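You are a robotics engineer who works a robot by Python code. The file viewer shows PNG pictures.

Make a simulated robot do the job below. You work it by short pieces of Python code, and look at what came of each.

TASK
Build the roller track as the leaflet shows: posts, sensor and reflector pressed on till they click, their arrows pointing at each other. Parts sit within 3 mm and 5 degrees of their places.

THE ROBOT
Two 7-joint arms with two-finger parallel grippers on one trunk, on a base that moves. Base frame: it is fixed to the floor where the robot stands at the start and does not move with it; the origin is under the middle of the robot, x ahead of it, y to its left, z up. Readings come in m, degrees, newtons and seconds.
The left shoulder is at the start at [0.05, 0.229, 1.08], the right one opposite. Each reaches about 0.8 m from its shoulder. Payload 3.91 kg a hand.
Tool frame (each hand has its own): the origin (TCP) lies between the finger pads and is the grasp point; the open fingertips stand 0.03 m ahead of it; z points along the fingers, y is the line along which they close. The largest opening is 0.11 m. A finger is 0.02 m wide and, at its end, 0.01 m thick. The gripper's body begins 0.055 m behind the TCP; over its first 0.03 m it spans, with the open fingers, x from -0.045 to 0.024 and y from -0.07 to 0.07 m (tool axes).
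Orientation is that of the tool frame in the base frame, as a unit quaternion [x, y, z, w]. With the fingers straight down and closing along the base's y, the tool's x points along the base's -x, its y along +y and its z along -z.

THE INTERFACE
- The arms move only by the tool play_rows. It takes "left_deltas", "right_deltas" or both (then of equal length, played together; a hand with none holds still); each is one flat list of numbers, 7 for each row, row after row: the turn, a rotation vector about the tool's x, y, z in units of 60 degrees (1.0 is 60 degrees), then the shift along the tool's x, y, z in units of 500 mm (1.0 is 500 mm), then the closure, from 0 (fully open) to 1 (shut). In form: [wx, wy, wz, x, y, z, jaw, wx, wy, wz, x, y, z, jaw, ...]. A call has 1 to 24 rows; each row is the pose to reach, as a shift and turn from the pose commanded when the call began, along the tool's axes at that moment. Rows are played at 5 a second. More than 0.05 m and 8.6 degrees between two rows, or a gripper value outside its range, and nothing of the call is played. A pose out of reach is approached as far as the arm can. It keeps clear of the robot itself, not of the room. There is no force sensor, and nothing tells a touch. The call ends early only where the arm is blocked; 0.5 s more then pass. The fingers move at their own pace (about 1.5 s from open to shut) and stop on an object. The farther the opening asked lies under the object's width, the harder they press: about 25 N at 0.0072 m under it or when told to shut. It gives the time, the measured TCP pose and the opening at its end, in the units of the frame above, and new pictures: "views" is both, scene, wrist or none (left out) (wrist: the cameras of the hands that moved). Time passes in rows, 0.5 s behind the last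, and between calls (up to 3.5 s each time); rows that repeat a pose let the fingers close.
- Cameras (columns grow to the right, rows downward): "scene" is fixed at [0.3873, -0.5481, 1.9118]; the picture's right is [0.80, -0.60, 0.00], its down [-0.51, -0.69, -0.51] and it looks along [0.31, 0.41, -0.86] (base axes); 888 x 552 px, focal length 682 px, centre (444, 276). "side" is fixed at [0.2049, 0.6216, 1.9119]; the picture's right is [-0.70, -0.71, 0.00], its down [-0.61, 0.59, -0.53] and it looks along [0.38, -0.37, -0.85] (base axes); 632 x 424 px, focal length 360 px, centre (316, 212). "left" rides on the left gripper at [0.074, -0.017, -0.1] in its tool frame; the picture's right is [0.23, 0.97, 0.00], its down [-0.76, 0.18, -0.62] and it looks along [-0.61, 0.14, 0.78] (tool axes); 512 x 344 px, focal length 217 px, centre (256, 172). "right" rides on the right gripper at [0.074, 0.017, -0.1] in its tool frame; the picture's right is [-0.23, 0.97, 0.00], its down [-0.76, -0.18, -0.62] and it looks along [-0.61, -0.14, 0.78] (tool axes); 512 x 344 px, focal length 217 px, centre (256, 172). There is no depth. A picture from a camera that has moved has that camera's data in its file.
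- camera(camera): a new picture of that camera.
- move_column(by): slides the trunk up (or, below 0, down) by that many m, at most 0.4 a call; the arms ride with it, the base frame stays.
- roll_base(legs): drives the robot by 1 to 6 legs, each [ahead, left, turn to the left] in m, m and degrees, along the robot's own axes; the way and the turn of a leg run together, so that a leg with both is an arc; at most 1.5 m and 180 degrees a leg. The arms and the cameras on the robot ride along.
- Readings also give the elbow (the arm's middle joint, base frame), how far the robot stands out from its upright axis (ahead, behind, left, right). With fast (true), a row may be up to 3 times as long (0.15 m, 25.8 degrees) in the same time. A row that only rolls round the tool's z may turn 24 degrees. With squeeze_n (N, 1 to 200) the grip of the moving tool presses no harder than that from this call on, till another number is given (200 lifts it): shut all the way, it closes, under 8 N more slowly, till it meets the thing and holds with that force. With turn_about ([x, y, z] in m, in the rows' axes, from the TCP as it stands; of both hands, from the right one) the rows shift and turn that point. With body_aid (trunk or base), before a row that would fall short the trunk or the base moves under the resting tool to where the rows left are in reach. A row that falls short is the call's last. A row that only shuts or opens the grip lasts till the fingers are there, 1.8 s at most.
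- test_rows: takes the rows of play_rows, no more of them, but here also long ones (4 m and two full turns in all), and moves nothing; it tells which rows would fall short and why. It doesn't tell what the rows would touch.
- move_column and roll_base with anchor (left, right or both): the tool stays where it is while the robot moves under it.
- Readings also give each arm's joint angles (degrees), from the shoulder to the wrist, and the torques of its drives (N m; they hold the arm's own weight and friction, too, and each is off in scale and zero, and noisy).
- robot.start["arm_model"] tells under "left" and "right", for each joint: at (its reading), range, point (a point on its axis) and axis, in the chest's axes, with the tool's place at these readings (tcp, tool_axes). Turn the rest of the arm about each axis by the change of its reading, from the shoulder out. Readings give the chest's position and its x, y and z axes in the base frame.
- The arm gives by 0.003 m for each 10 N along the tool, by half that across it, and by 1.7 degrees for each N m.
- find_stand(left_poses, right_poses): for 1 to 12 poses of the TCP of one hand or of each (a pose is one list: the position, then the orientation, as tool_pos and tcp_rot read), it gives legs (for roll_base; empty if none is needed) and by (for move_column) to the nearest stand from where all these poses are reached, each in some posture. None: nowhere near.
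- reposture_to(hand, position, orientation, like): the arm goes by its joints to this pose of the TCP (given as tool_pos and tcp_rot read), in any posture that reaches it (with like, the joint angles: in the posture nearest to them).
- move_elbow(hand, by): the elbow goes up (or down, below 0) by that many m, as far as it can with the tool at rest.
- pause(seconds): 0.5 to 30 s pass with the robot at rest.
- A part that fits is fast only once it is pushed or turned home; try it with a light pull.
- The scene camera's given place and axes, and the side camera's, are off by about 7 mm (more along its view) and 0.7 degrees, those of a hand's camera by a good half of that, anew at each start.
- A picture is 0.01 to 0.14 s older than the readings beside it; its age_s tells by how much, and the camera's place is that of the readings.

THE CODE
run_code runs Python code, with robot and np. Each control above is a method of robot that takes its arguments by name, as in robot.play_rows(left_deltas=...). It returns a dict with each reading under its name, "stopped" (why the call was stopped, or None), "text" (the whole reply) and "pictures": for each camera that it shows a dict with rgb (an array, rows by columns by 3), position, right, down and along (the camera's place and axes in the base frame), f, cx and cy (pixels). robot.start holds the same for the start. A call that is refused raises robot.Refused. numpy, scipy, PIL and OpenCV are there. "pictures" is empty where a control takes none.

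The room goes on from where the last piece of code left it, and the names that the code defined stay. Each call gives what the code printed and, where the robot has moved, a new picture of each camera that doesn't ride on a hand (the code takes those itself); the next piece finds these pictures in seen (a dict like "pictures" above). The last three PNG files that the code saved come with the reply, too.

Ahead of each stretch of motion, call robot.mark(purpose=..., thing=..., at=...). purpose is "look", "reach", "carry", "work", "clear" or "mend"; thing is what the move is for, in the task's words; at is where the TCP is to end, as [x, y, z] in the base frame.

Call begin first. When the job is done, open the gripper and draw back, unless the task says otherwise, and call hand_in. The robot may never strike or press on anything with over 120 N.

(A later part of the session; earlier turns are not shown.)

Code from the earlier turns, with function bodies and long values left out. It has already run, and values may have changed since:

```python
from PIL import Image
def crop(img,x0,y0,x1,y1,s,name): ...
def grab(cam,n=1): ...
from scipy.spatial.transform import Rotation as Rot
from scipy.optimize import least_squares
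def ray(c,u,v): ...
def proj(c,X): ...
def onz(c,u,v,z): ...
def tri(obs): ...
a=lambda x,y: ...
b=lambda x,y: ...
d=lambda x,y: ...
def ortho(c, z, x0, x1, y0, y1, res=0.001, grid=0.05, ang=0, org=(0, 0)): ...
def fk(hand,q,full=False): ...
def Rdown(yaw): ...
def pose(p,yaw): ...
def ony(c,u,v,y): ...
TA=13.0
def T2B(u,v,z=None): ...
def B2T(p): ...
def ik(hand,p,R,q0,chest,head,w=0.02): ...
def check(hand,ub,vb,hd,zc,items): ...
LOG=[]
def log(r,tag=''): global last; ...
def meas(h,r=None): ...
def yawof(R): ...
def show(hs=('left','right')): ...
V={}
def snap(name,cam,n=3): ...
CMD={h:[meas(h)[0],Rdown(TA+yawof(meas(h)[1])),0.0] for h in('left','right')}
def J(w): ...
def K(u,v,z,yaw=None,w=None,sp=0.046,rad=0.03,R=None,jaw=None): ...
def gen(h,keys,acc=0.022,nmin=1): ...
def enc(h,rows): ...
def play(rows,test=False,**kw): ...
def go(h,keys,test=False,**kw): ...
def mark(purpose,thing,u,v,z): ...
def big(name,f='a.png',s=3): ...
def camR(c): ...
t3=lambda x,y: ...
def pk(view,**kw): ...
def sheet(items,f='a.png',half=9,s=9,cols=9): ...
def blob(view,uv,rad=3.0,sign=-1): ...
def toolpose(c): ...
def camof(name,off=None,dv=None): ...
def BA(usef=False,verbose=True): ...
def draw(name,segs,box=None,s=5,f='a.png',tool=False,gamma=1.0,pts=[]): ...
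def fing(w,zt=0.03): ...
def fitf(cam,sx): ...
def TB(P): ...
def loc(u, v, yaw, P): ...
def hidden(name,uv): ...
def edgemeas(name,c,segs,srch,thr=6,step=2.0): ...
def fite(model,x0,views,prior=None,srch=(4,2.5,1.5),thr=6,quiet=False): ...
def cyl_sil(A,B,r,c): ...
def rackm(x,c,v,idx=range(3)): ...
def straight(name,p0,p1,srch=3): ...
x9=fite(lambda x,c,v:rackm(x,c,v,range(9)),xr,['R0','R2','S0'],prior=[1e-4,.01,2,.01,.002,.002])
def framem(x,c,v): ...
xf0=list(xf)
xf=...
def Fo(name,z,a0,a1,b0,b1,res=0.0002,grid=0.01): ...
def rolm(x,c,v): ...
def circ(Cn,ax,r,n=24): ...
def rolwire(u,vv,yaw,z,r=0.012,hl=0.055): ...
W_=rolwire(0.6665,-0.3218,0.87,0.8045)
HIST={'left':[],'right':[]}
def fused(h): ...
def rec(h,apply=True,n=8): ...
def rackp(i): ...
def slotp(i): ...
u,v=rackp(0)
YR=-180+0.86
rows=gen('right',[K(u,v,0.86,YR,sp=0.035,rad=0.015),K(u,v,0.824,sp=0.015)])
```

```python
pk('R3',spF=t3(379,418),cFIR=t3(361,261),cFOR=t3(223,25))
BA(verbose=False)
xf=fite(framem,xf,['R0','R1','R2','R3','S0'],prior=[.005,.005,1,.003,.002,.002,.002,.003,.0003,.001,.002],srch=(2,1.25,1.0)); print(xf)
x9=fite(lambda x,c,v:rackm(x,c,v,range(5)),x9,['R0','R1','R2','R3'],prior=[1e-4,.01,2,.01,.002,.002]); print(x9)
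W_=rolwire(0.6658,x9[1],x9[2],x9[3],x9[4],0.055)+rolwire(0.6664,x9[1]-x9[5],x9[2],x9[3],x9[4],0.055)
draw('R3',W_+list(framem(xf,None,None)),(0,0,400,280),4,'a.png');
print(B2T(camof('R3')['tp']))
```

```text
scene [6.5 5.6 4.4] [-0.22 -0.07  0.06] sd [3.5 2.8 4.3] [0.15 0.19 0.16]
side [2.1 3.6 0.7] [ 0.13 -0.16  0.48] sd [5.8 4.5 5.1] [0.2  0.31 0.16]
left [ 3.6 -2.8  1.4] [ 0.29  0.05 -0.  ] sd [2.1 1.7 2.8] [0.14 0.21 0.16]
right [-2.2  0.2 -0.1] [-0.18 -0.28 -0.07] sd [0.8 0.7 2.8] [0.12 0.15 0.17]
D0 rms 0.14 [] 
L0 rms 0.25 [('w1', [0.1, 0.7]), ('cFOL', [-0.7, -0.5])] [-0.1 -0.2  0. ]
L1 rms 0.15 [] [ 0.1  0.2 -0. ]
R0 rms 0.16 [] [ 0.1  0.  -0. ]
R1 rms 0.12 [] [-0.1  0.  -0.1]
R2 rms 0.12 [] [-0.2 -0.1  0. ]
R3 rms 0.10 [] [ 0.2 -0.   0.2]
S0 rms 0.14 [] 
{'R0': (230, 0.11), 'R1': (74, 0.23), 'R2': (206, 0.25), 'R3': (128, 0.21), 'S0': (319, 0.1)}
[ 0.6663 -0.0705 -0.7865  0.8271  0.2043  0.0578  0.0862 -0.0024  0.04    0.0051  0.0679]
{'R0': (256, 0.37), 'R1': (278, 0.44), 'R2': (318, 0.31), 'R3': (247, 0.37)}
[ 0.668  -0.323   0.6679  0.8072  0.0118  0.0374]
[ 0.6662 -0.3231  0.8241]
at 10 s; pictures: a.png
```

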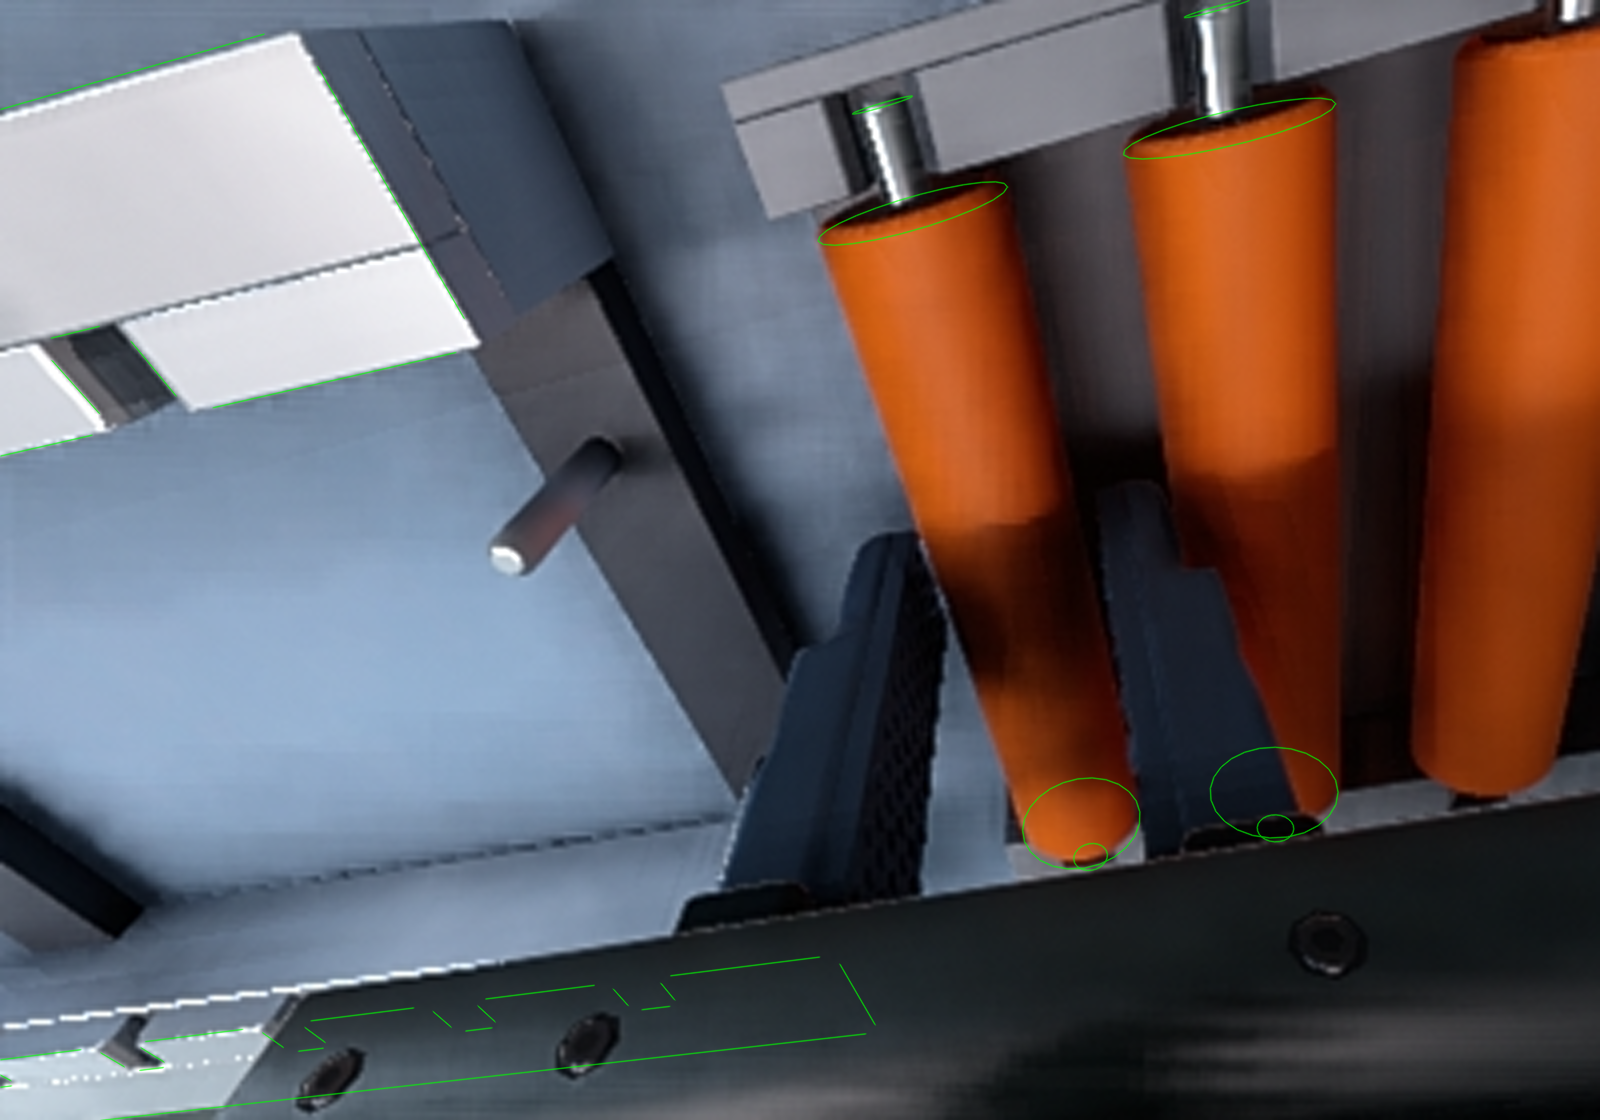

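```python
def grip(h,w=None,jaw=None,**kw):
    j=jaw if jaw is not None else J(w)
    return play({h:[[CMD[h][0],CMD[h][1],j]]},**kw)
def here(h): return B2T(CMD[h][0])
grip('right',jaw=1.0)
u0,v0,_=here('right'); u,v=slotp(4); YF=-180+xf[2]
mark('carry','orange roller',u,v,0.842)
go('right',[K(u0,v0,0.895,sp=0.03,rad=0.03),K(u,v,0.895,YF,rad=0.025),K(u,v,0.858,sp=0.025)])
rec('right'); snap('R4','right'); big('R4')
```

```text
r 1 rows t=10.7 T [ 0.6662 -0.3227  0.8237] yaw -179.22 err mm [ 0.4 -0.4 -0.3] deg [ 0.01 -0.01 -0.04] w 0.0225
r 11 rows t=13.6 T [ 0.6675 -0.0325  0.8569] yaw -180.83 err mm [ 0.7  0.4 -1.1] deg [-0.26 -0.2  -0.04] w 0.0225
 fused err mm [ 0.3  0.3 -1.1] deg [-0.25 -0.2  -0.09] corr [ 0.2 -0.  -0.4] [-0.06 -0.04 -0.02]
at 14 s; pictures: scene, side, a.png
```

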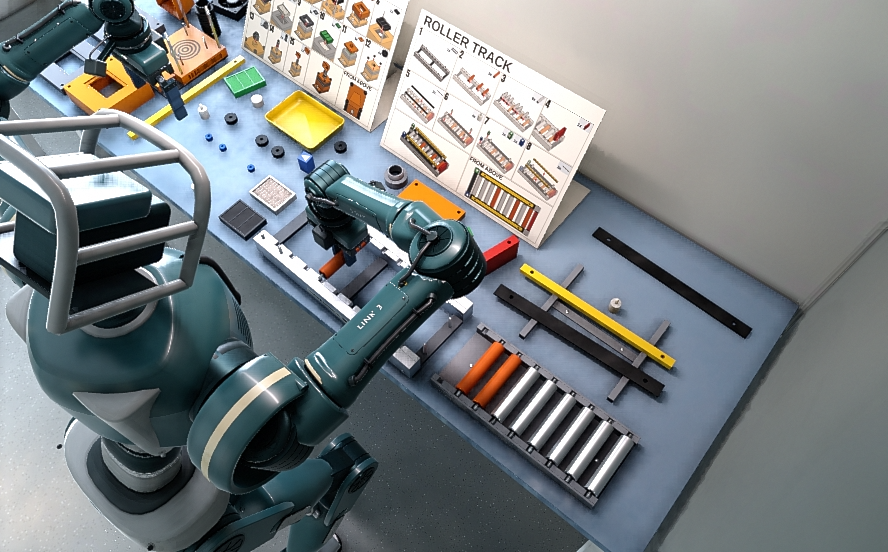

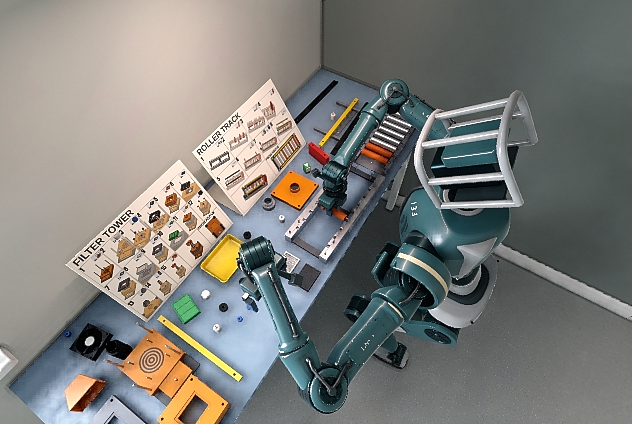

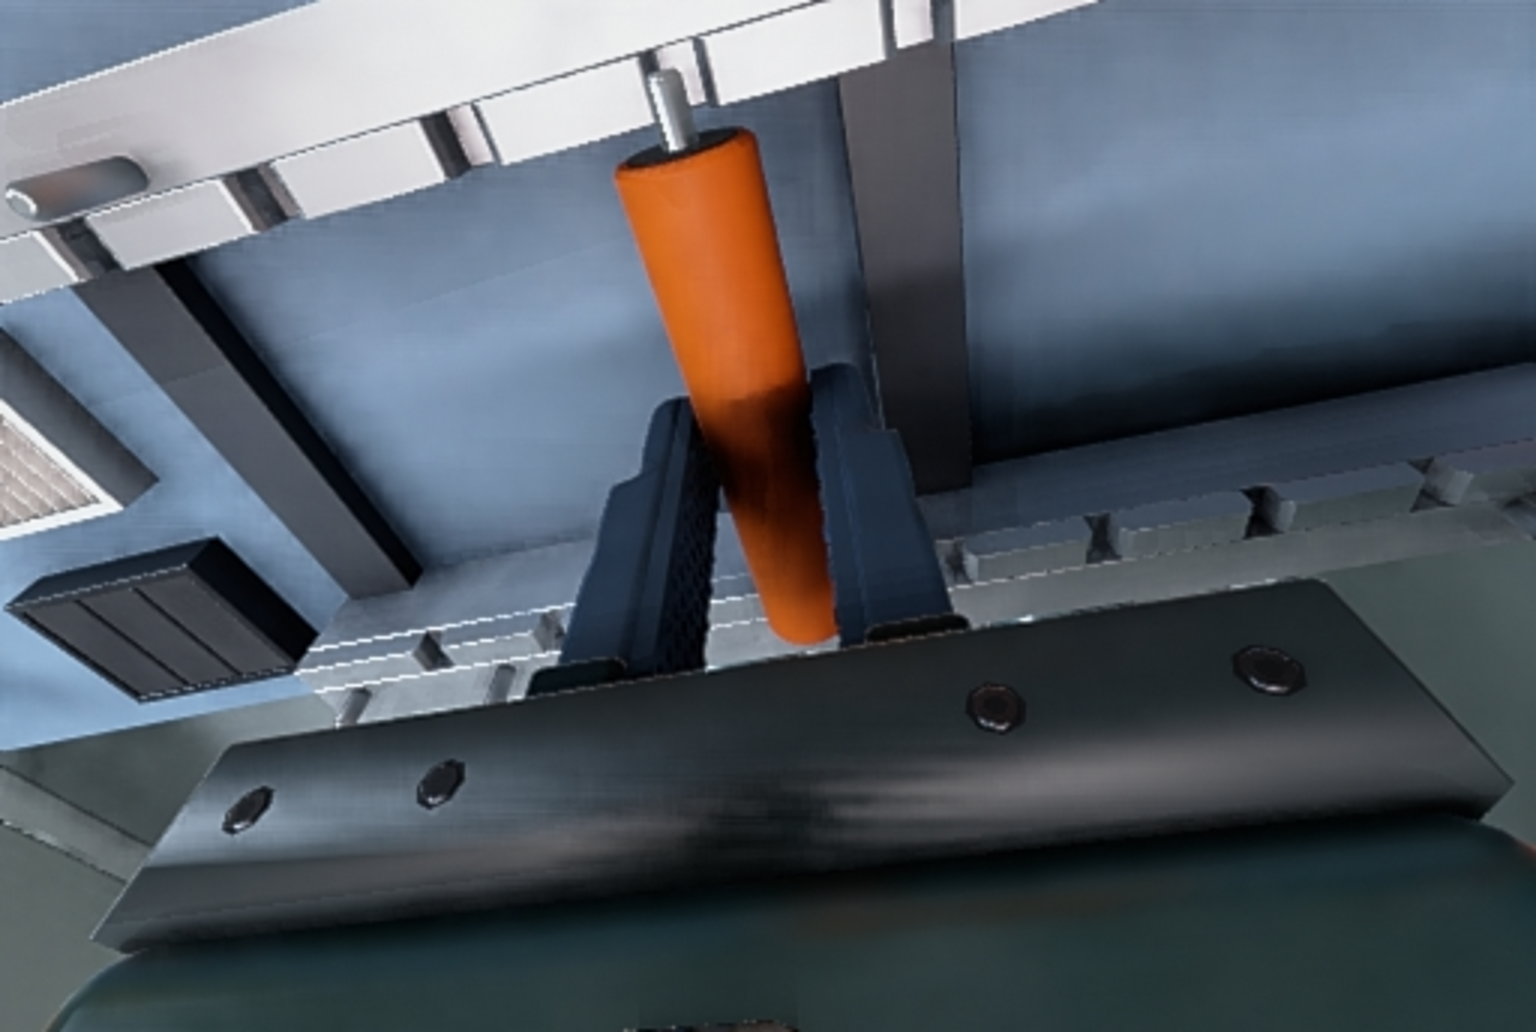

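```python
def toF(P,x=None):
    x=xf if x is None else x; p=B2T(P)-[x[0],x[1],0]; c,s=np.cos(np.radians(x[2])),np.sin(np.radians(x[2]))
    return np.array([c*p[0]+s*p[1],-s*p[0]+c*p[1],p[2]])
ROLOCC=[(200,15),(255,15),(285,220),(240,220)]
def locframe(name,dz=1e-6,model=None):
    return fite(model or framem,xf,[name],prior=[.003,.003,.3,dz]+[1e-6]*7,srch=(3,1.5,1.25),quiet=False)
V['R4']['occ']=[ROLOCC]
x4=locframe('R4',0.002); print(x4[:4]-xf[:4])
c=camof('R4'); zt=c['tp'][2]
print('tcp in frame',toF(c['tp'],x4),'slot b',xf[7]+0.04)
for nm,uv in[('axle end',t3(664,72)),('body face centre',t3(682,150))]:
    X=onz(c,*uv,zt-0.0185); print(nm,toF(X,x4),c['tR'].T@(X-c['tp']))
def rolwire_t(dx=0,z=0.0185,r=0.012,hl=0.055,ha=0.0655):
    return [circ([dx+hl,0,z],[1,0,0],r),circ([dx-hl,0,z],[1,0,0],r),circ([dx+ha,0,z],[1,0,0],.0032)]
Wt=[c['tp']+w_@c['tR'].T for w_ in rolwire_t()]
draw('R4',Wt+list(framem(x4,None,None)),(100,0,380,230),5,'a.png');
```

```text
{'R4': (240, 0.19)}
[ 0.0014 -0.0006 -0.0801 -0.0004]
tcp in frame [-0.0012  0.0385  0.8569] slot b 0.03763048544636066
axle end [0.0651 0.0381 0.8384] [0.0662 0.0003 0.0187]
body face centre [0.0545 0.0387 0.8384] [ 0.0556 -0.0002  0.0187]
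at 14 s; pictures: a.png
```

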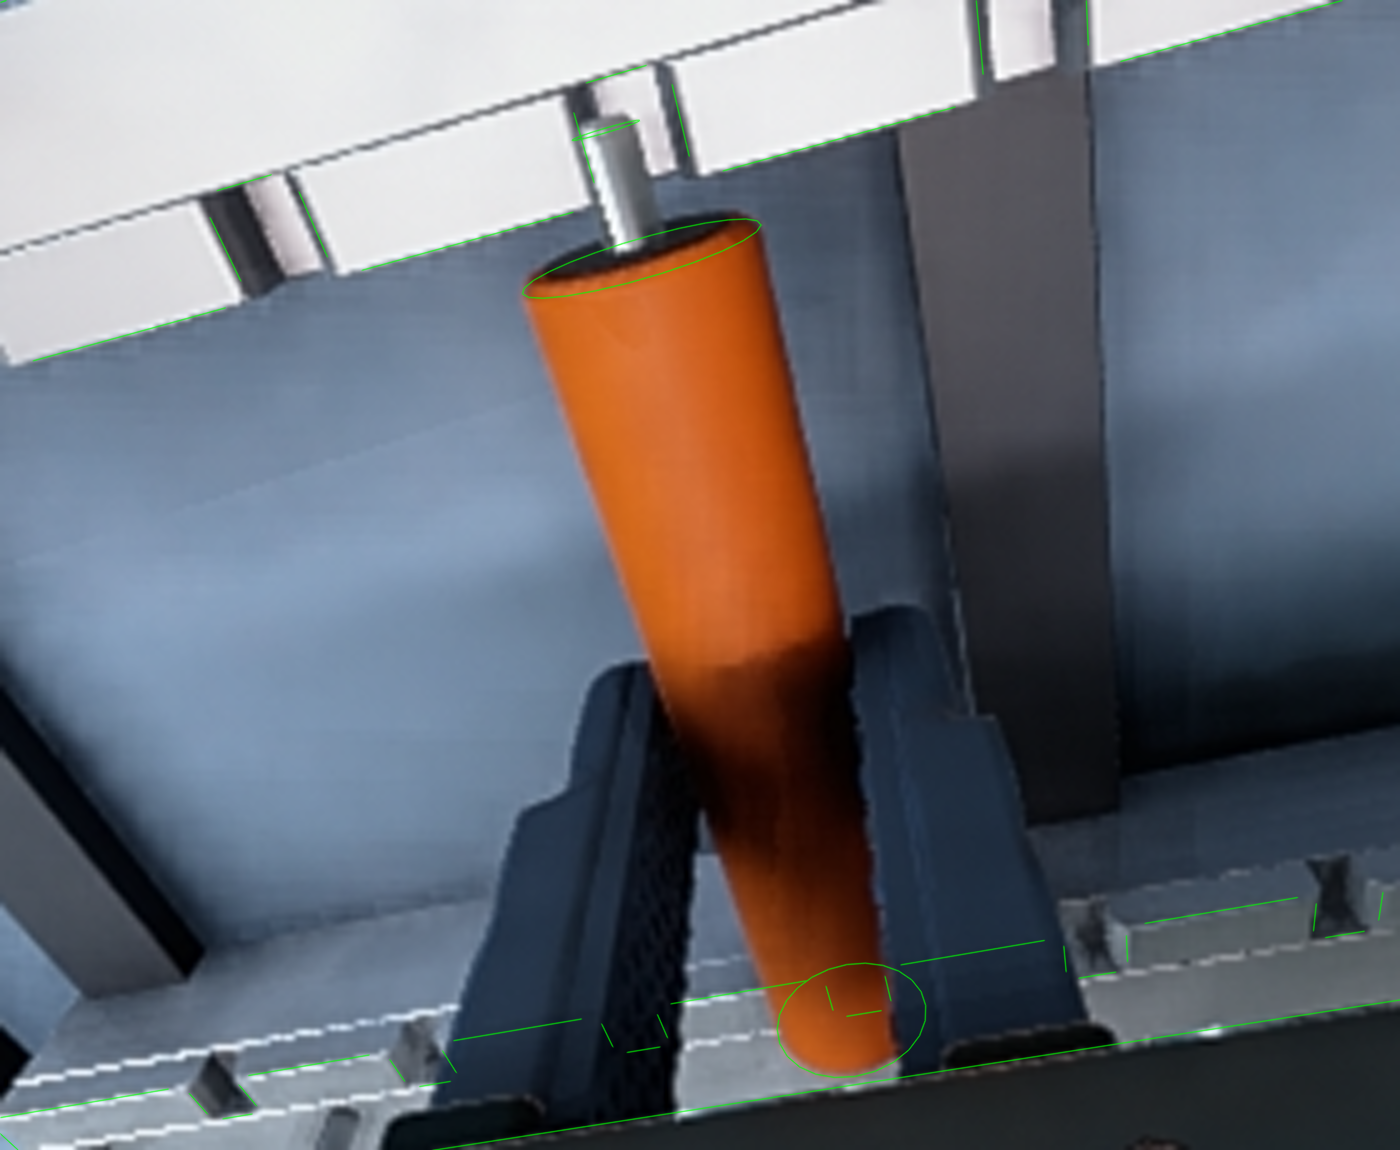

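```python
u,v,z=here('right')
go('right',[K(u+0.0008,v-0.0007,z-0.007,sp=0.012,rad=0.003),K(u+0.0008,v-0.0007,z-0.0168,sp=0.008)])
print(B2T(fused('right')[0])); snap('R5','right')
mark('clear','orange roller',u,v,0.895)
grip('right',w=0.029); snap('R6','right')
Image.fromarray(np.hstack([draw(n,[],(150,0,350,230),4,None) for n in('R5','R6')])).save('a.png')
```

```text
r 2 rows t=14.5 T [ 0.6662 -0.0325  0.841 ] yaw -181.07 err mm [-1.6  1.2  0.2] deg [-0.08 -0.18 -0.26] w 0.0225
[ 0.666  -0.0332  0.8419]
r 1 rows t=15.0 T [ 0.6661 -0.0324  0.841 ] yaw -180.60 err mm [-1.7  1.3  0.2] deg [-0.08 -0.18  0.21] w 0.0289
at 15 s; pictures: scene, side, a.png
```

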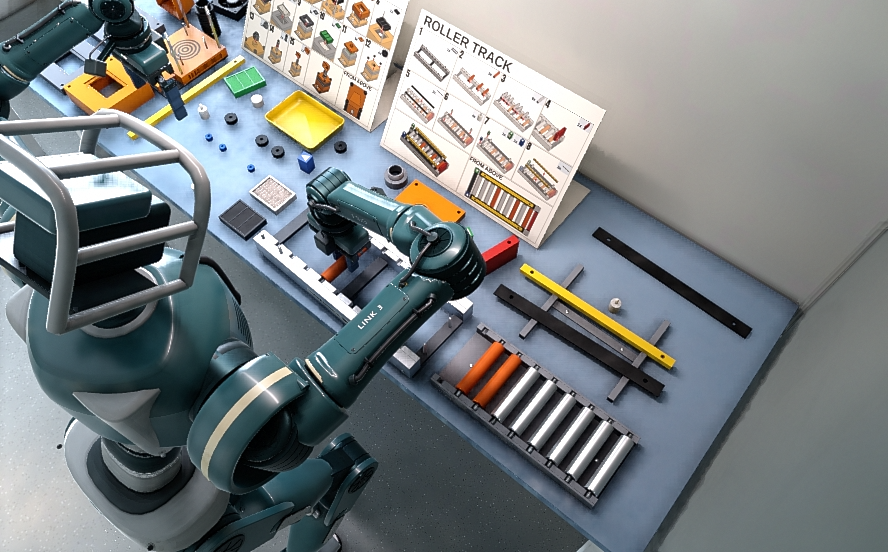

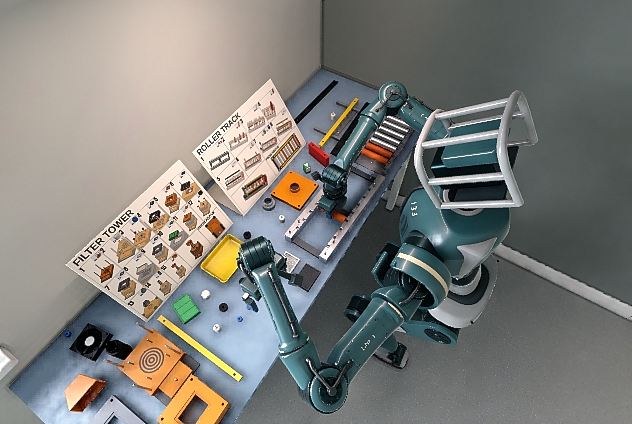

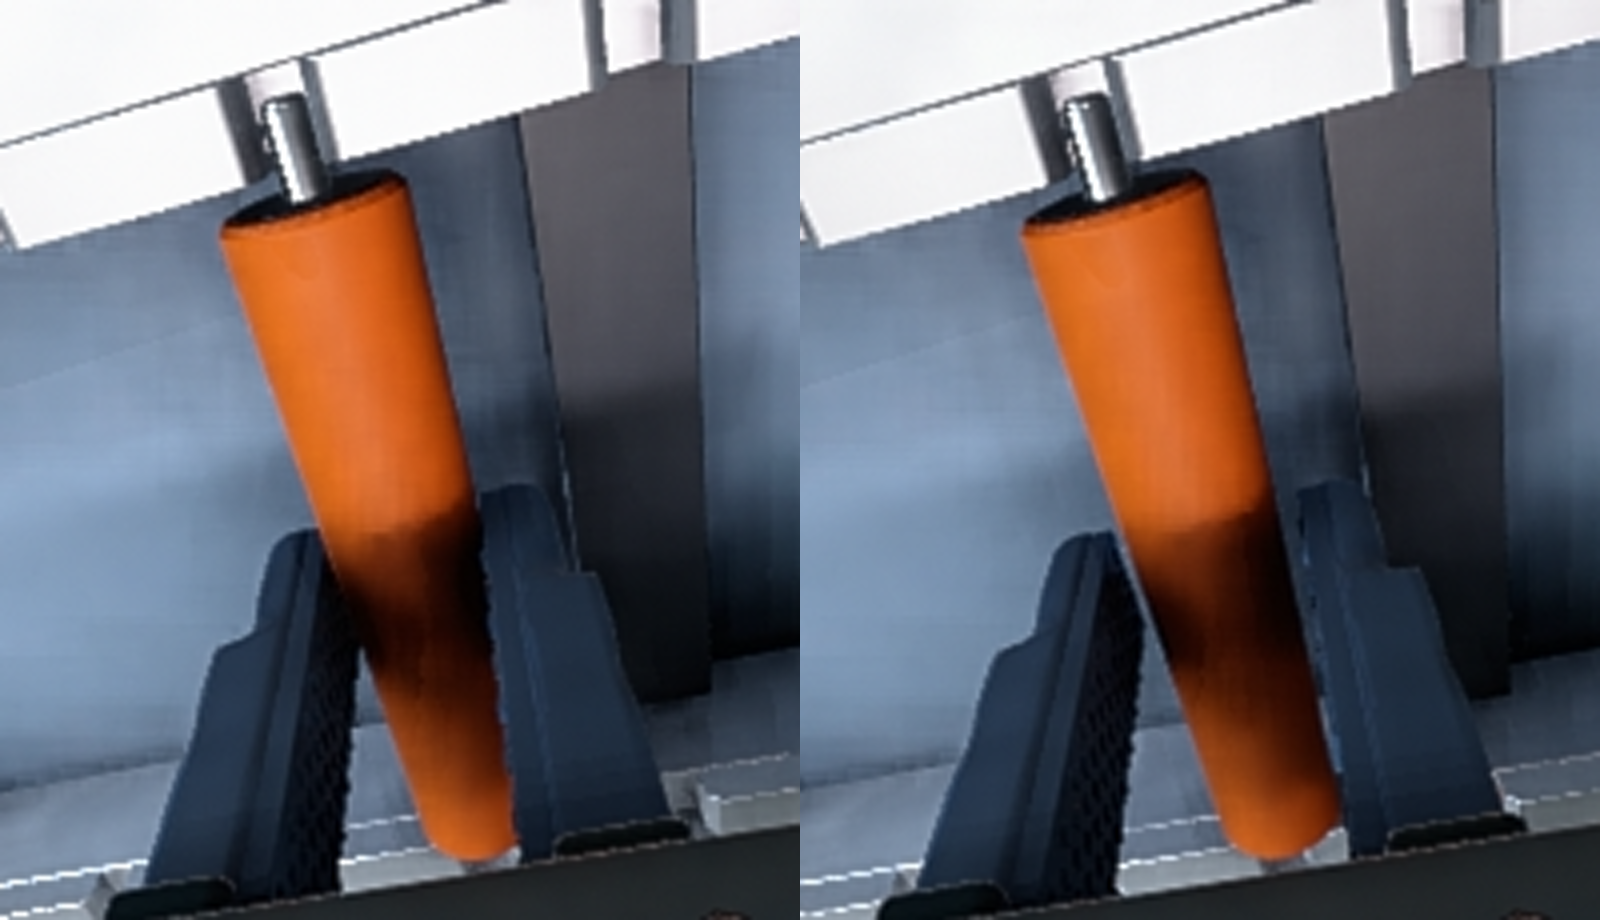

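```python
for n in('R5','R6'):
    V[n]['occ']=[ROLOCC]; x4=locframe(n,0.002); c=camof(n)
    print((x4[:4]-xf[:4]).round(4),'tcp in frame',toF(c['tp'],x4)-[0,0,x4[3]],'read',toF(c['tp'])-[0,0,xf[3]])
def rolm2(x,c,v):
    a_,b_,yaw,z,tilt=x; A=loc(xf[0],xf[1],xf[2],[a_-.05,b_-.05*np.radians(yaw),z-.05*np.radians(tilt)]);B=loc(xf[0],xf[1],xf[2],[a_+.05,b_+.05*np.radians(yaw),z+.05*np.radians(tilt)])
    return cyl_sil(A,B,0.012,c)
Wt=[c['tp']+w_@c['tR'].T for w_ in rolwire_t()]
draw('R6',Wt+list(framem(x4,None,None)),(100,0,380,230),5,'a.png');
crop(seen['scene']['rgb'],290,220,400,320,8,'b.png')
```

```text
{'R5': (209, 0.16)}
[ 0.0006  0.0004 -0.04    0.0009] tcp in frame [-0.0014  0.0369  0.0139] read [-0.0008  0.0374  0.0148]
{'R6': (198, 0.15)}
[0.001  0.001  0.0153 0.0004] tcp in frame [-0.0014  0.0372  0.0138] read [-0.0005  0.0382  0.0142]
at 15 s; pictures: a.png, b.png
```

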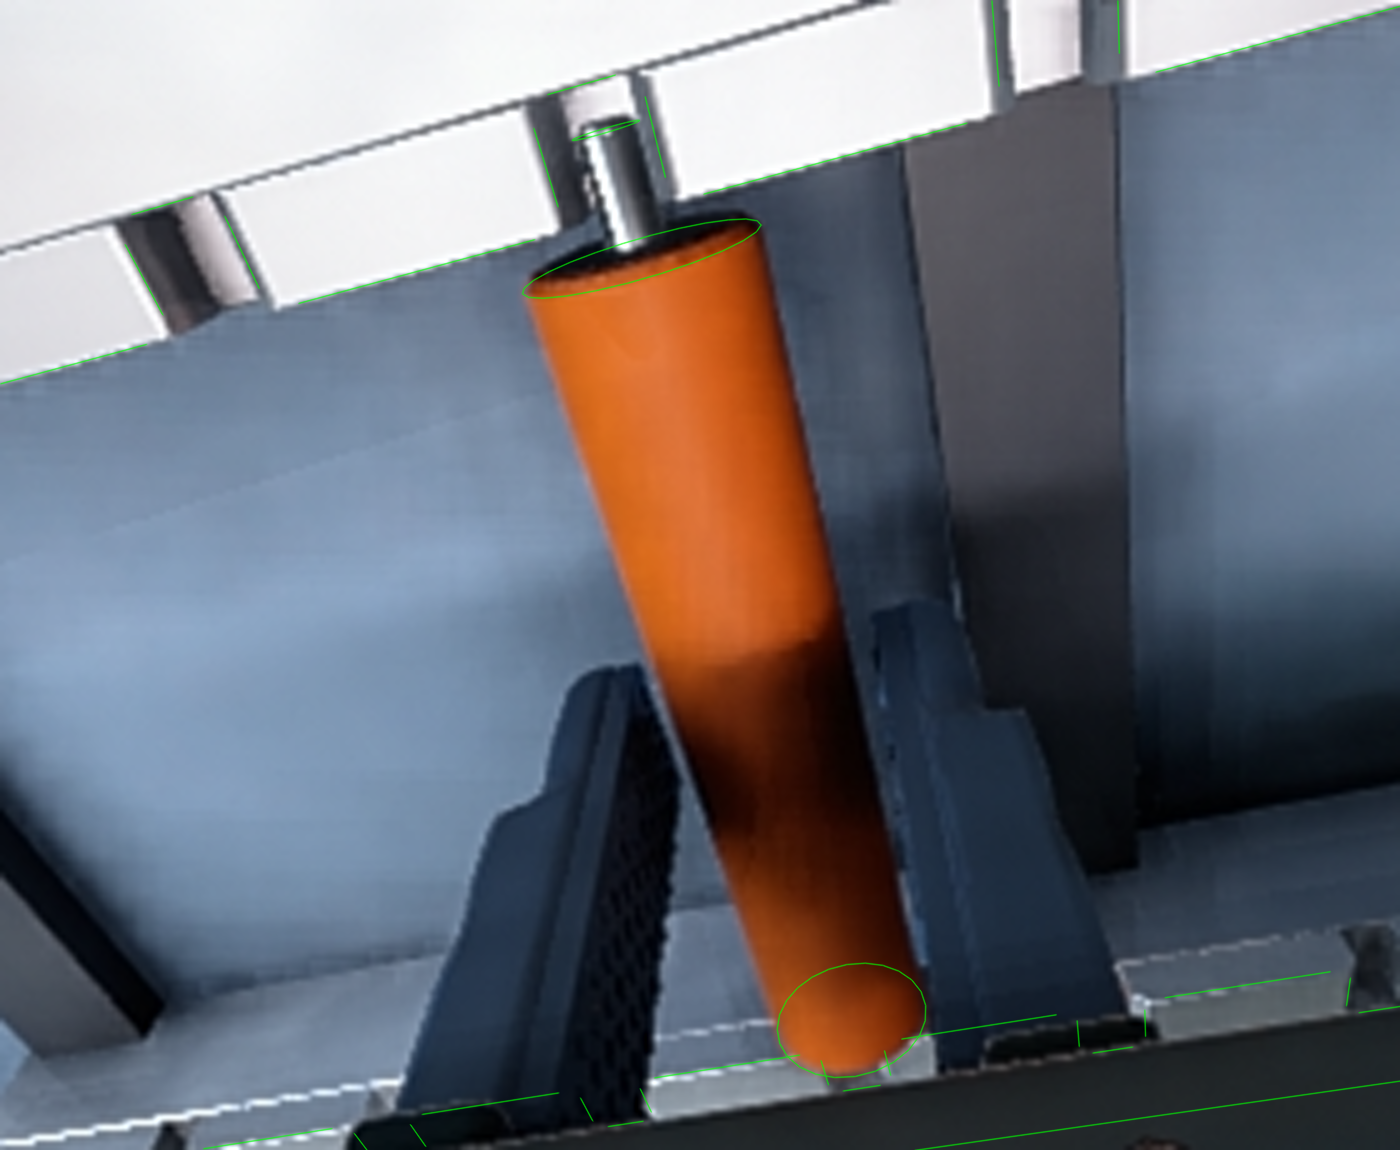

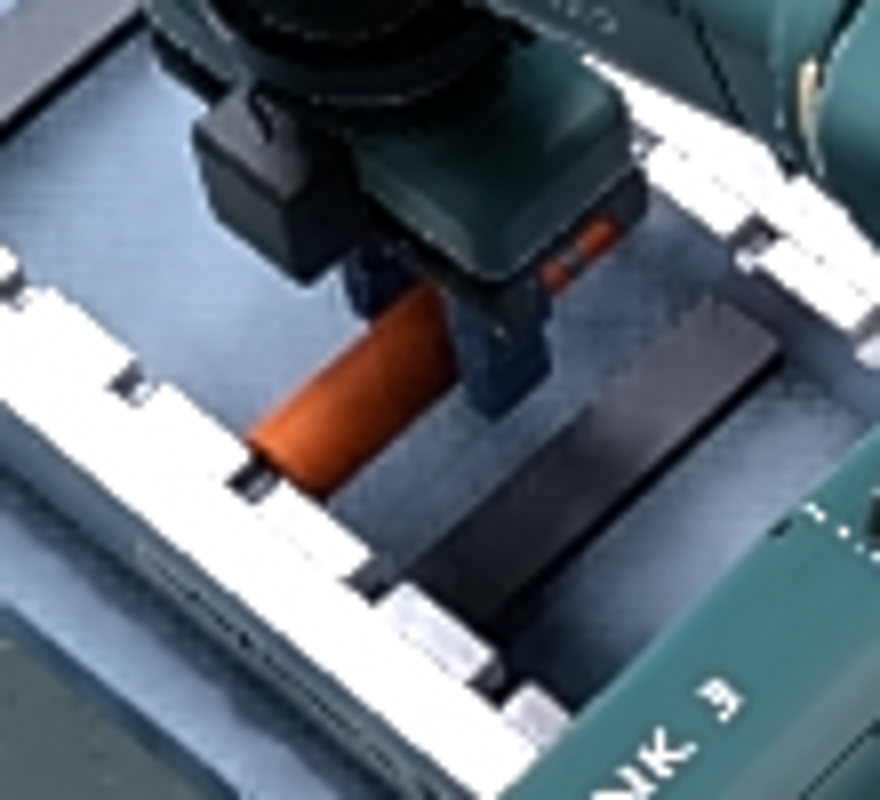

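```python
xf[0]+=0.0007
def inhand(name):
    def m(x,c,v):
        t=np.radians(np.linspace(-70,70,9)); Pn=np.c_[np.full(9,0.055+x[0]),x[1]+0.0115*np.sin(t),0.0185-0.0115*np.cos(t)]
        segs=[[Pn[i],Pn[i+1]] for i in range(8)]
        ct=dict(position=c['tR'].T@(c['position']-c['tp']))
        segs+=cyl_sil(np.array([0.02,x[1],0.0185]),np.array([0.05,x[1],0.0185]),0.012,ct)
        return c['tp']+np.array(segs)@c['tR'].T
    oc=V[name].pop('occ',[]); x=fite(m,[0.0005,0],[name],prior=[.003,.001],srch=(4,2,1.5),quiet=True); V[name]['occ']=oc
    return x
REF=inhand('R4'); print(REF,inhand('R3'),inhand('R6'))
NS=[6]
def sn(h='right',n=2):
    NS[0]+=1; nm=h[0].upper()+str(NS[0]); snap(nm,h,n); return nm
ZG=0.8240
def roller_pick(i,thing):
    u0,v0,_=here('right'); u,v=rackp(i); u+=0.0004
    mark('reach',thing,u,v,ZG)
    go('right',[K(u0,v0,0.885,sp=0.04,rad=0.025),K(u,v,0.885,YR,w=0.028,rad=0.035),K(u,v,0.845,sp=0.03,rad=0.005),K(u,v,ZG,sp=0.015)])
    rec('right'); n=sn(); x=inhand(n)-REF; print(n,'in hand',(x*1000).round(1)); return n,x
def roller_carry(s,thing,dx=0):
    grip('right',jaw=1.0)
    u0,v0,_=here('right'); u,v=slotp(s); u-=dx+0.0004
    mark('carry',thing,u,v,0.841)
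    go('right',[K(u0,v0,0.895,sp=0.03,rad=0.03),K(u,v,0.895,YF,rad=0.025),K(u,v,0.857,sp=0.025)])
    rec('right'); n=sn(); V[n]['occ']=[ROLOCC]; x=inhand(n)-REF
    xl=locframe(n,0.001); c=camof(n); q=toF(c['tp']+c['tR']@[0.0004+x[0],x[1],0.0185],xl)
    e=q-[0,xf[7]+(5-s)*0.04,xl[3]-0.0047]; dy=yawof(Rot.from_matrix(c['tR']))+180-xl[2]
    print(n,'in hand',(x*1000).round(1),'frame shift',((xl-xf)[[0,1,3]]*1000).round(1),'off seat mm',(e*1000).round(1),'yaw',round(dy,2)); return n,e
def roller_set(e,thing):
    u,v,z=here('right')
    go('right',[K(u-e[0],v-e[1],z-0.006,sp=0.012,rad=0.003),K(u-e[0],v-e[1],z-e[2]-0.0002,sp=0.008)])
    mark('clear',thing,u,v,0.885)
    grip('right',w=0.029); n=sn(); V[n]['occ']=[ROLOCC]; x=inhand(n)-REF
    xl=locframe(n,0.001); c=camof(n); q=toF(c['tp']+c['tR']@[0.0004+x[0],x[1],0.0185],xl)
    print(n,'seated at',((q-[0,0,xl[3]])*1000).round(1)); return n
def strip(ns,f='a.png',box=(130,0,370,230),s=2.5): Image.fromarray(np.hstack([draw(n,[],box,s,None) for n in ns])).save(f)
n1,x=roller_pick(1,'orange roller')
assert np.abs(x).max()<0.0025
n2,e=roller_carry(7,'orange roller',x[0])
strip([n1,n2])
```

```text
[ 0.0011 -0.    ] [ 0.0009 -0.0001] [0.0012 0.0001]
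r 12 rows t=17.8 T [ 0.6658 -0.3614  0.823 ] yaw -178.99 err mm [-1.  -1.4 -1. ] deg [-0.11  0.01  0.15] w 0.0289
 fused err mm [-1.9 -0.7 -0.7] deg [-0.1   0.02  0.12] corr [-0.3 -0.1 -0.1] [-0.01  0.02  0.  ]
R7 in hand [0.8 0.1]
r 1 rows t=18.4 T [ 0.6656 -0.3615  0.823 ] yaw -178.99 err mm [-0.8 -1.4 -0.9] deg [-0.1  -0.01  0.14] w 0.0228
r 9 rows t=20.7 T [ 0.6655 -0.1526  0.8574] yaw -180.60 err mm [0.9 0.3 0.4] deg [ 0.11 -0.01  0.19] w 0.0228
 fused err mm [0.8 0.1 0.6] deg [0.12 0.03 0.19] corr [0.1 0.  0.1] [0.02 0.   0.02]
{'R8': (290, 0.16)}
R8 in hand [ 1. -0.] frame shift [-0.1  0.3  0.5] off seat mm [ 1.  -0.1 16.2] yaw 0.19
at 21 s; pictures: scene, side, a.png
```

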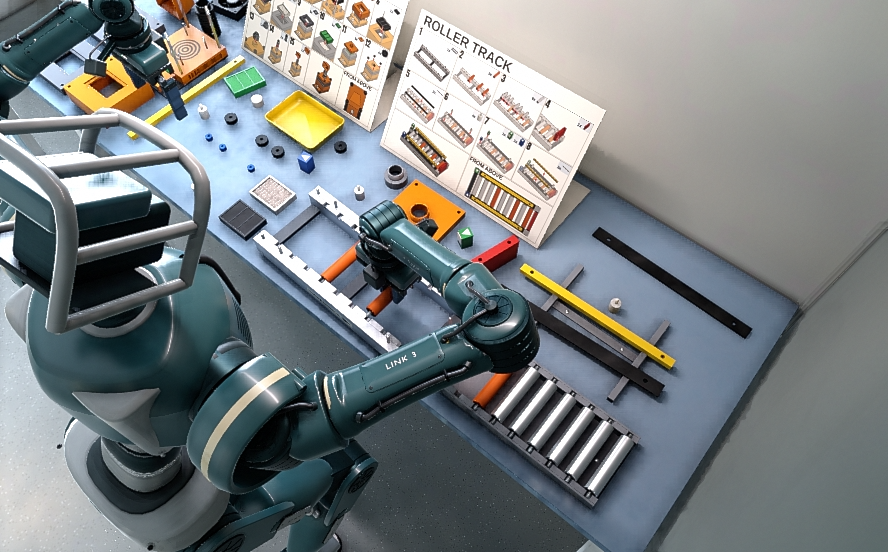

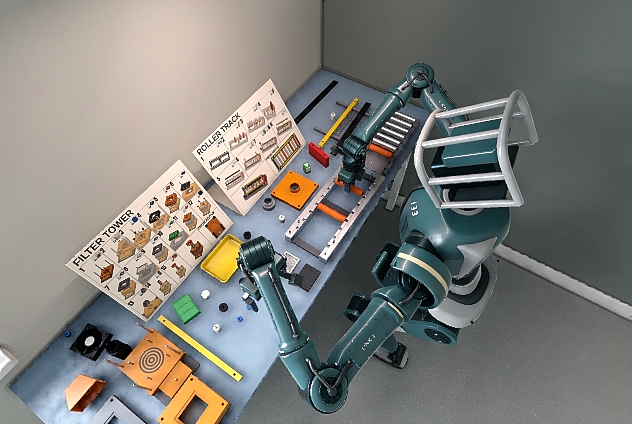

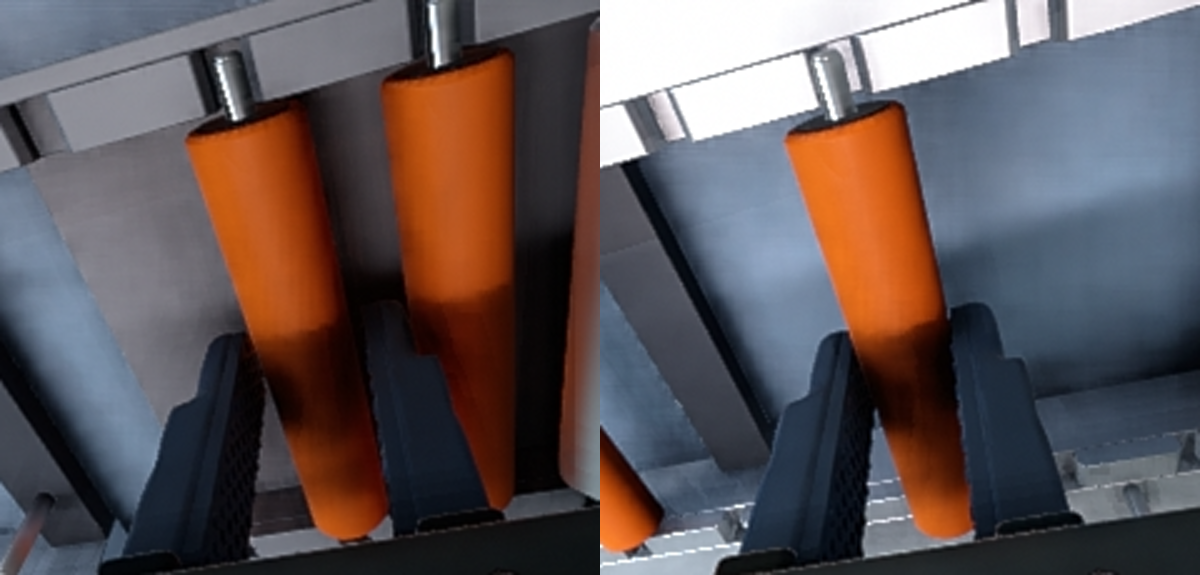

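```python
def roller_set(e,thing):
    u,v,z=here('right')
    go('right',[K(u-e[0],v-e[1],z-0.006,sp=0.012,rad=0.003),K(u-e[0],v-e[1],z-e[2]-0.0002,sp=0.008)])
    mark('clear',thing,u,v,0.885)
    grip('right',w=0.028); n=sn(); V[n]['occ']=[ROLOCC]; x=inhand(n)-REF
    xl=locframe(n,0.001); c=camof(n); q=toF(c['tp']+c['tR']@[0.0004+x[0],x[1],0.0185],xl)
    print(n,'seated at',((q-[0,0,xl[3]])*1000).round(1)); return n,q-[0,0,xl[3]]
n0,q=roller_set(e*[0.7,1,1],'orange roller')
assert abs(q[0])<0.0022 and q[2]<-0.003
n1,x=roller_pick(2,'orange roller')
assert np.abs(x).max()<0.0025
n2,e=roller_carry(9,'orange roller',x[0])
strip([n0,n1,n2],s=2)
```

```text
r 2 rows t=21.4 T [ 0.6636 -0.1531  0.8422] yaw -180.60 err mm [-0.4 -0.3  1.5] deg [ 0.1  -0.01  0.17] w 0.0228
r 1 rows t=22.0 T [ 0.6636 -0.1531  0.8422] yaw -180.60 err mm [-0.4 -0.3  1.5] deg [ 0.1  -0.01  0.17] w 0.028
{'R9': (249, 0.16)}
R9 seated at [ -1.3 -82.   -5.3]
r 10 rows t=24.4 T [ 0.6676 -0.3983  0.8232] yaw -179.11 err mm [ 0.3 -0.3 -0.8] deg [-0.13 -0.1   0.03] w 0.028
 fused err mm [ 0.5  0.2 -0.4] deg [-0.1  -0.1   0.06] corr [ 0.1  0.  -0. ] [-0.01 -0.01  0.01]
R10 in hand [-1.3  0.3]
r 1 rows t=25.0 T [ 0.6677 -0.3982  0.8234] yaw -179.11 err mm [ 0.3 -0.2 -0.6] deg [-0.12 -0.09  0.02] w 0.023
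r 8 rows t=27.1 T [ 0.6663 -0.2325  0.8585] yaw -180.83 err mm [0.6 0.4 1.5] deg [ 0.2  -0.26 -0.04] w 0.023
 fused err mm [-0.5  0.3  1.6] deg [ 0.17 -0.27 -0.04] corr [-0.1  0.   0.1] [ 0.02 -0.05 -0.01]
{'R11': (230, 0.12)}
R11 in hand [-1.3 -0. ] frame shift [-1.1  0.2  1.3] off seat mm [ 0.4  0.2 16.3] yaw -0.13
at 27 s; pictures: scene, side, a.png
```

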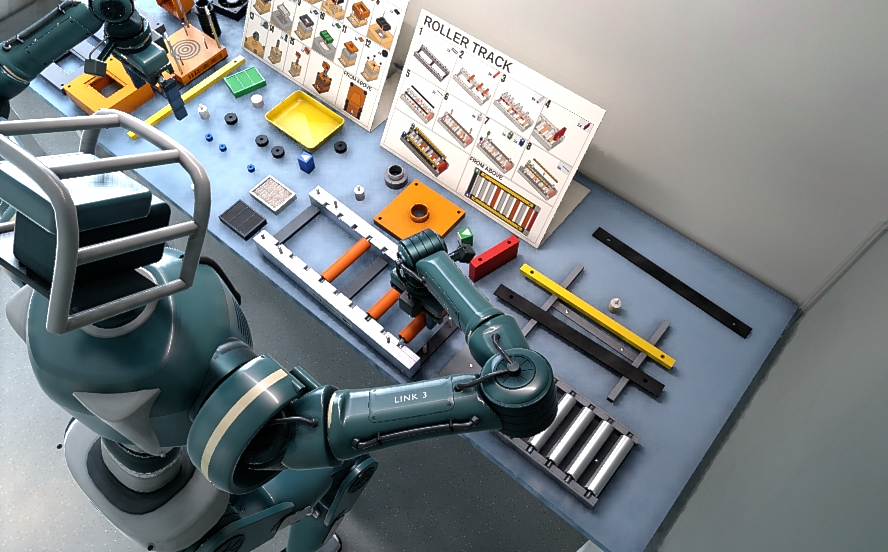

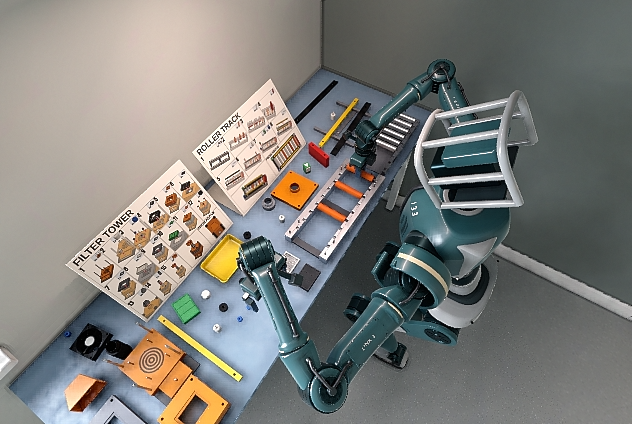

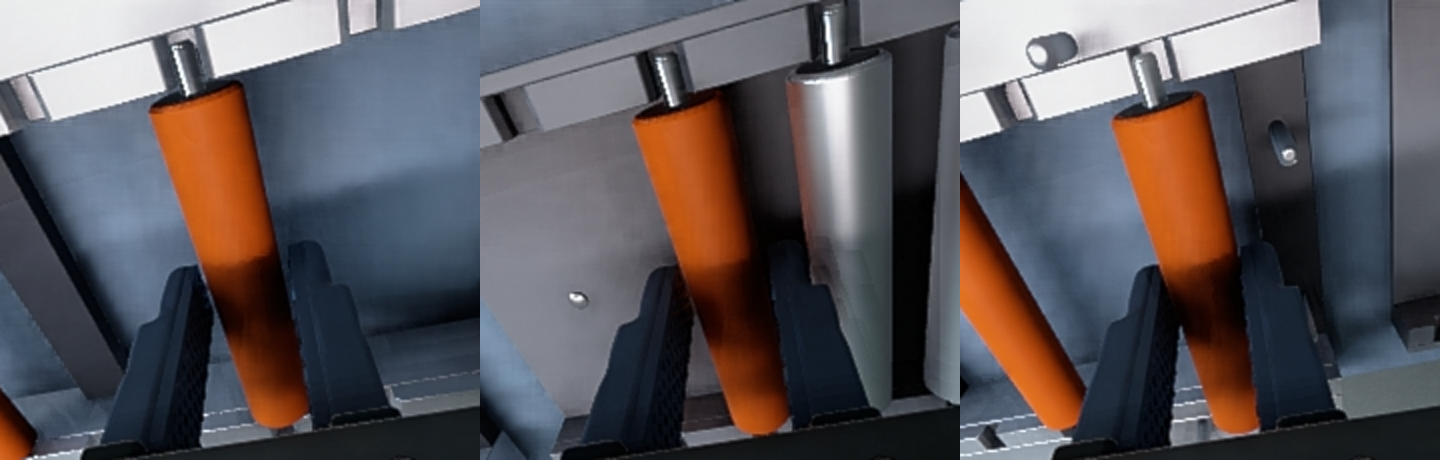

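```python
n0,q=roller_set(e-[0.0007,0,0],'orange roller')
assert abs(q[0])<0.0022 and q[2]<-0.003
n1,x=roller_pick(3,'steel roller')
strip([n0,n1],s=2)
assert np.abs(x).max()<0.0025
n2,e=roller_carry(1,'steel roller',x[0])
strip([n0,n1,n2],s=2); show()
```

```text
r 2 rows t=27.9 T [ 0.6676 -0.2319  0.8418] yaw -180.83 err mm [1.8 1.2 1.2] deg [ 0.07 -0.19 -0.03] w 0.023
r 1 rows t=28.4 T [ 0.667  -0.2344  0.8415] yaw -180.83 err mm [ 1.1 -1.3  0.9] deg [ 0.07 -0.19 -0.03] w 0.0277
{'R12': (200, 0.12)}
R12 seated at [   2.7 -162.9   -5.4]
Traceback (most recent call last):
  File "code30", line 3, in <module>
    assert abs(q[0])<0.0022 and q[2]<-0.003
           ^^^^^^^^^^^^^^^^^^^^^^^^^^^^^^^^
AssertionError
at 28 s; pictures: scene, side
```

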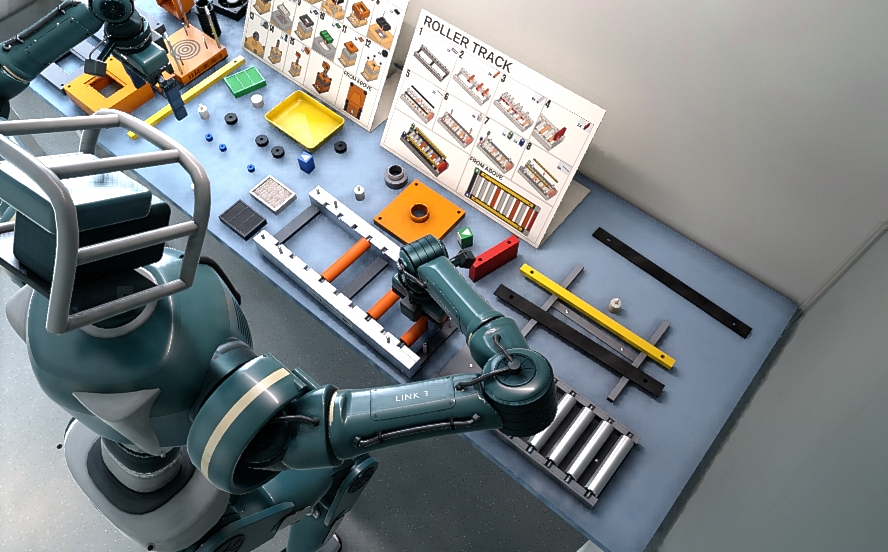

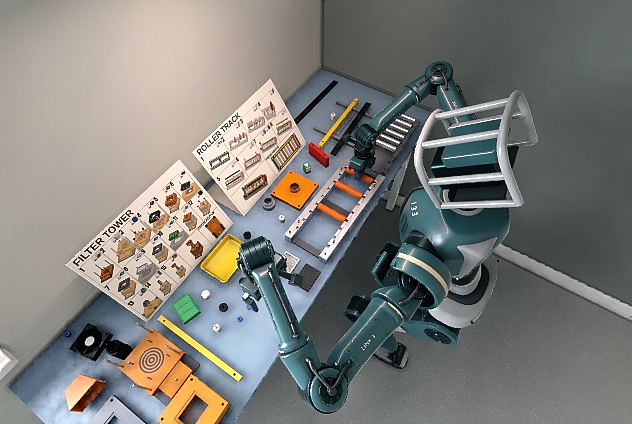

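```python
c=camof('R12'); x=inhand('R12')-REF; xl=locframe('R12',0.001); print(x,(xl-xf)[:4])
Wt=[c['tp']+w_@c['tR'].T for w_ in rolwire_t(x[0])]
draw('R12',Wt+list(framem(xl,None,None)),(100,0,380,230),5,'a.png');
```

```text
{'R12': (200, 0.12)}
[-0.     -0.0002] [-0.0006 -0.0004  0.0164  0.0007]
at 28 s; pictures: a.png
```

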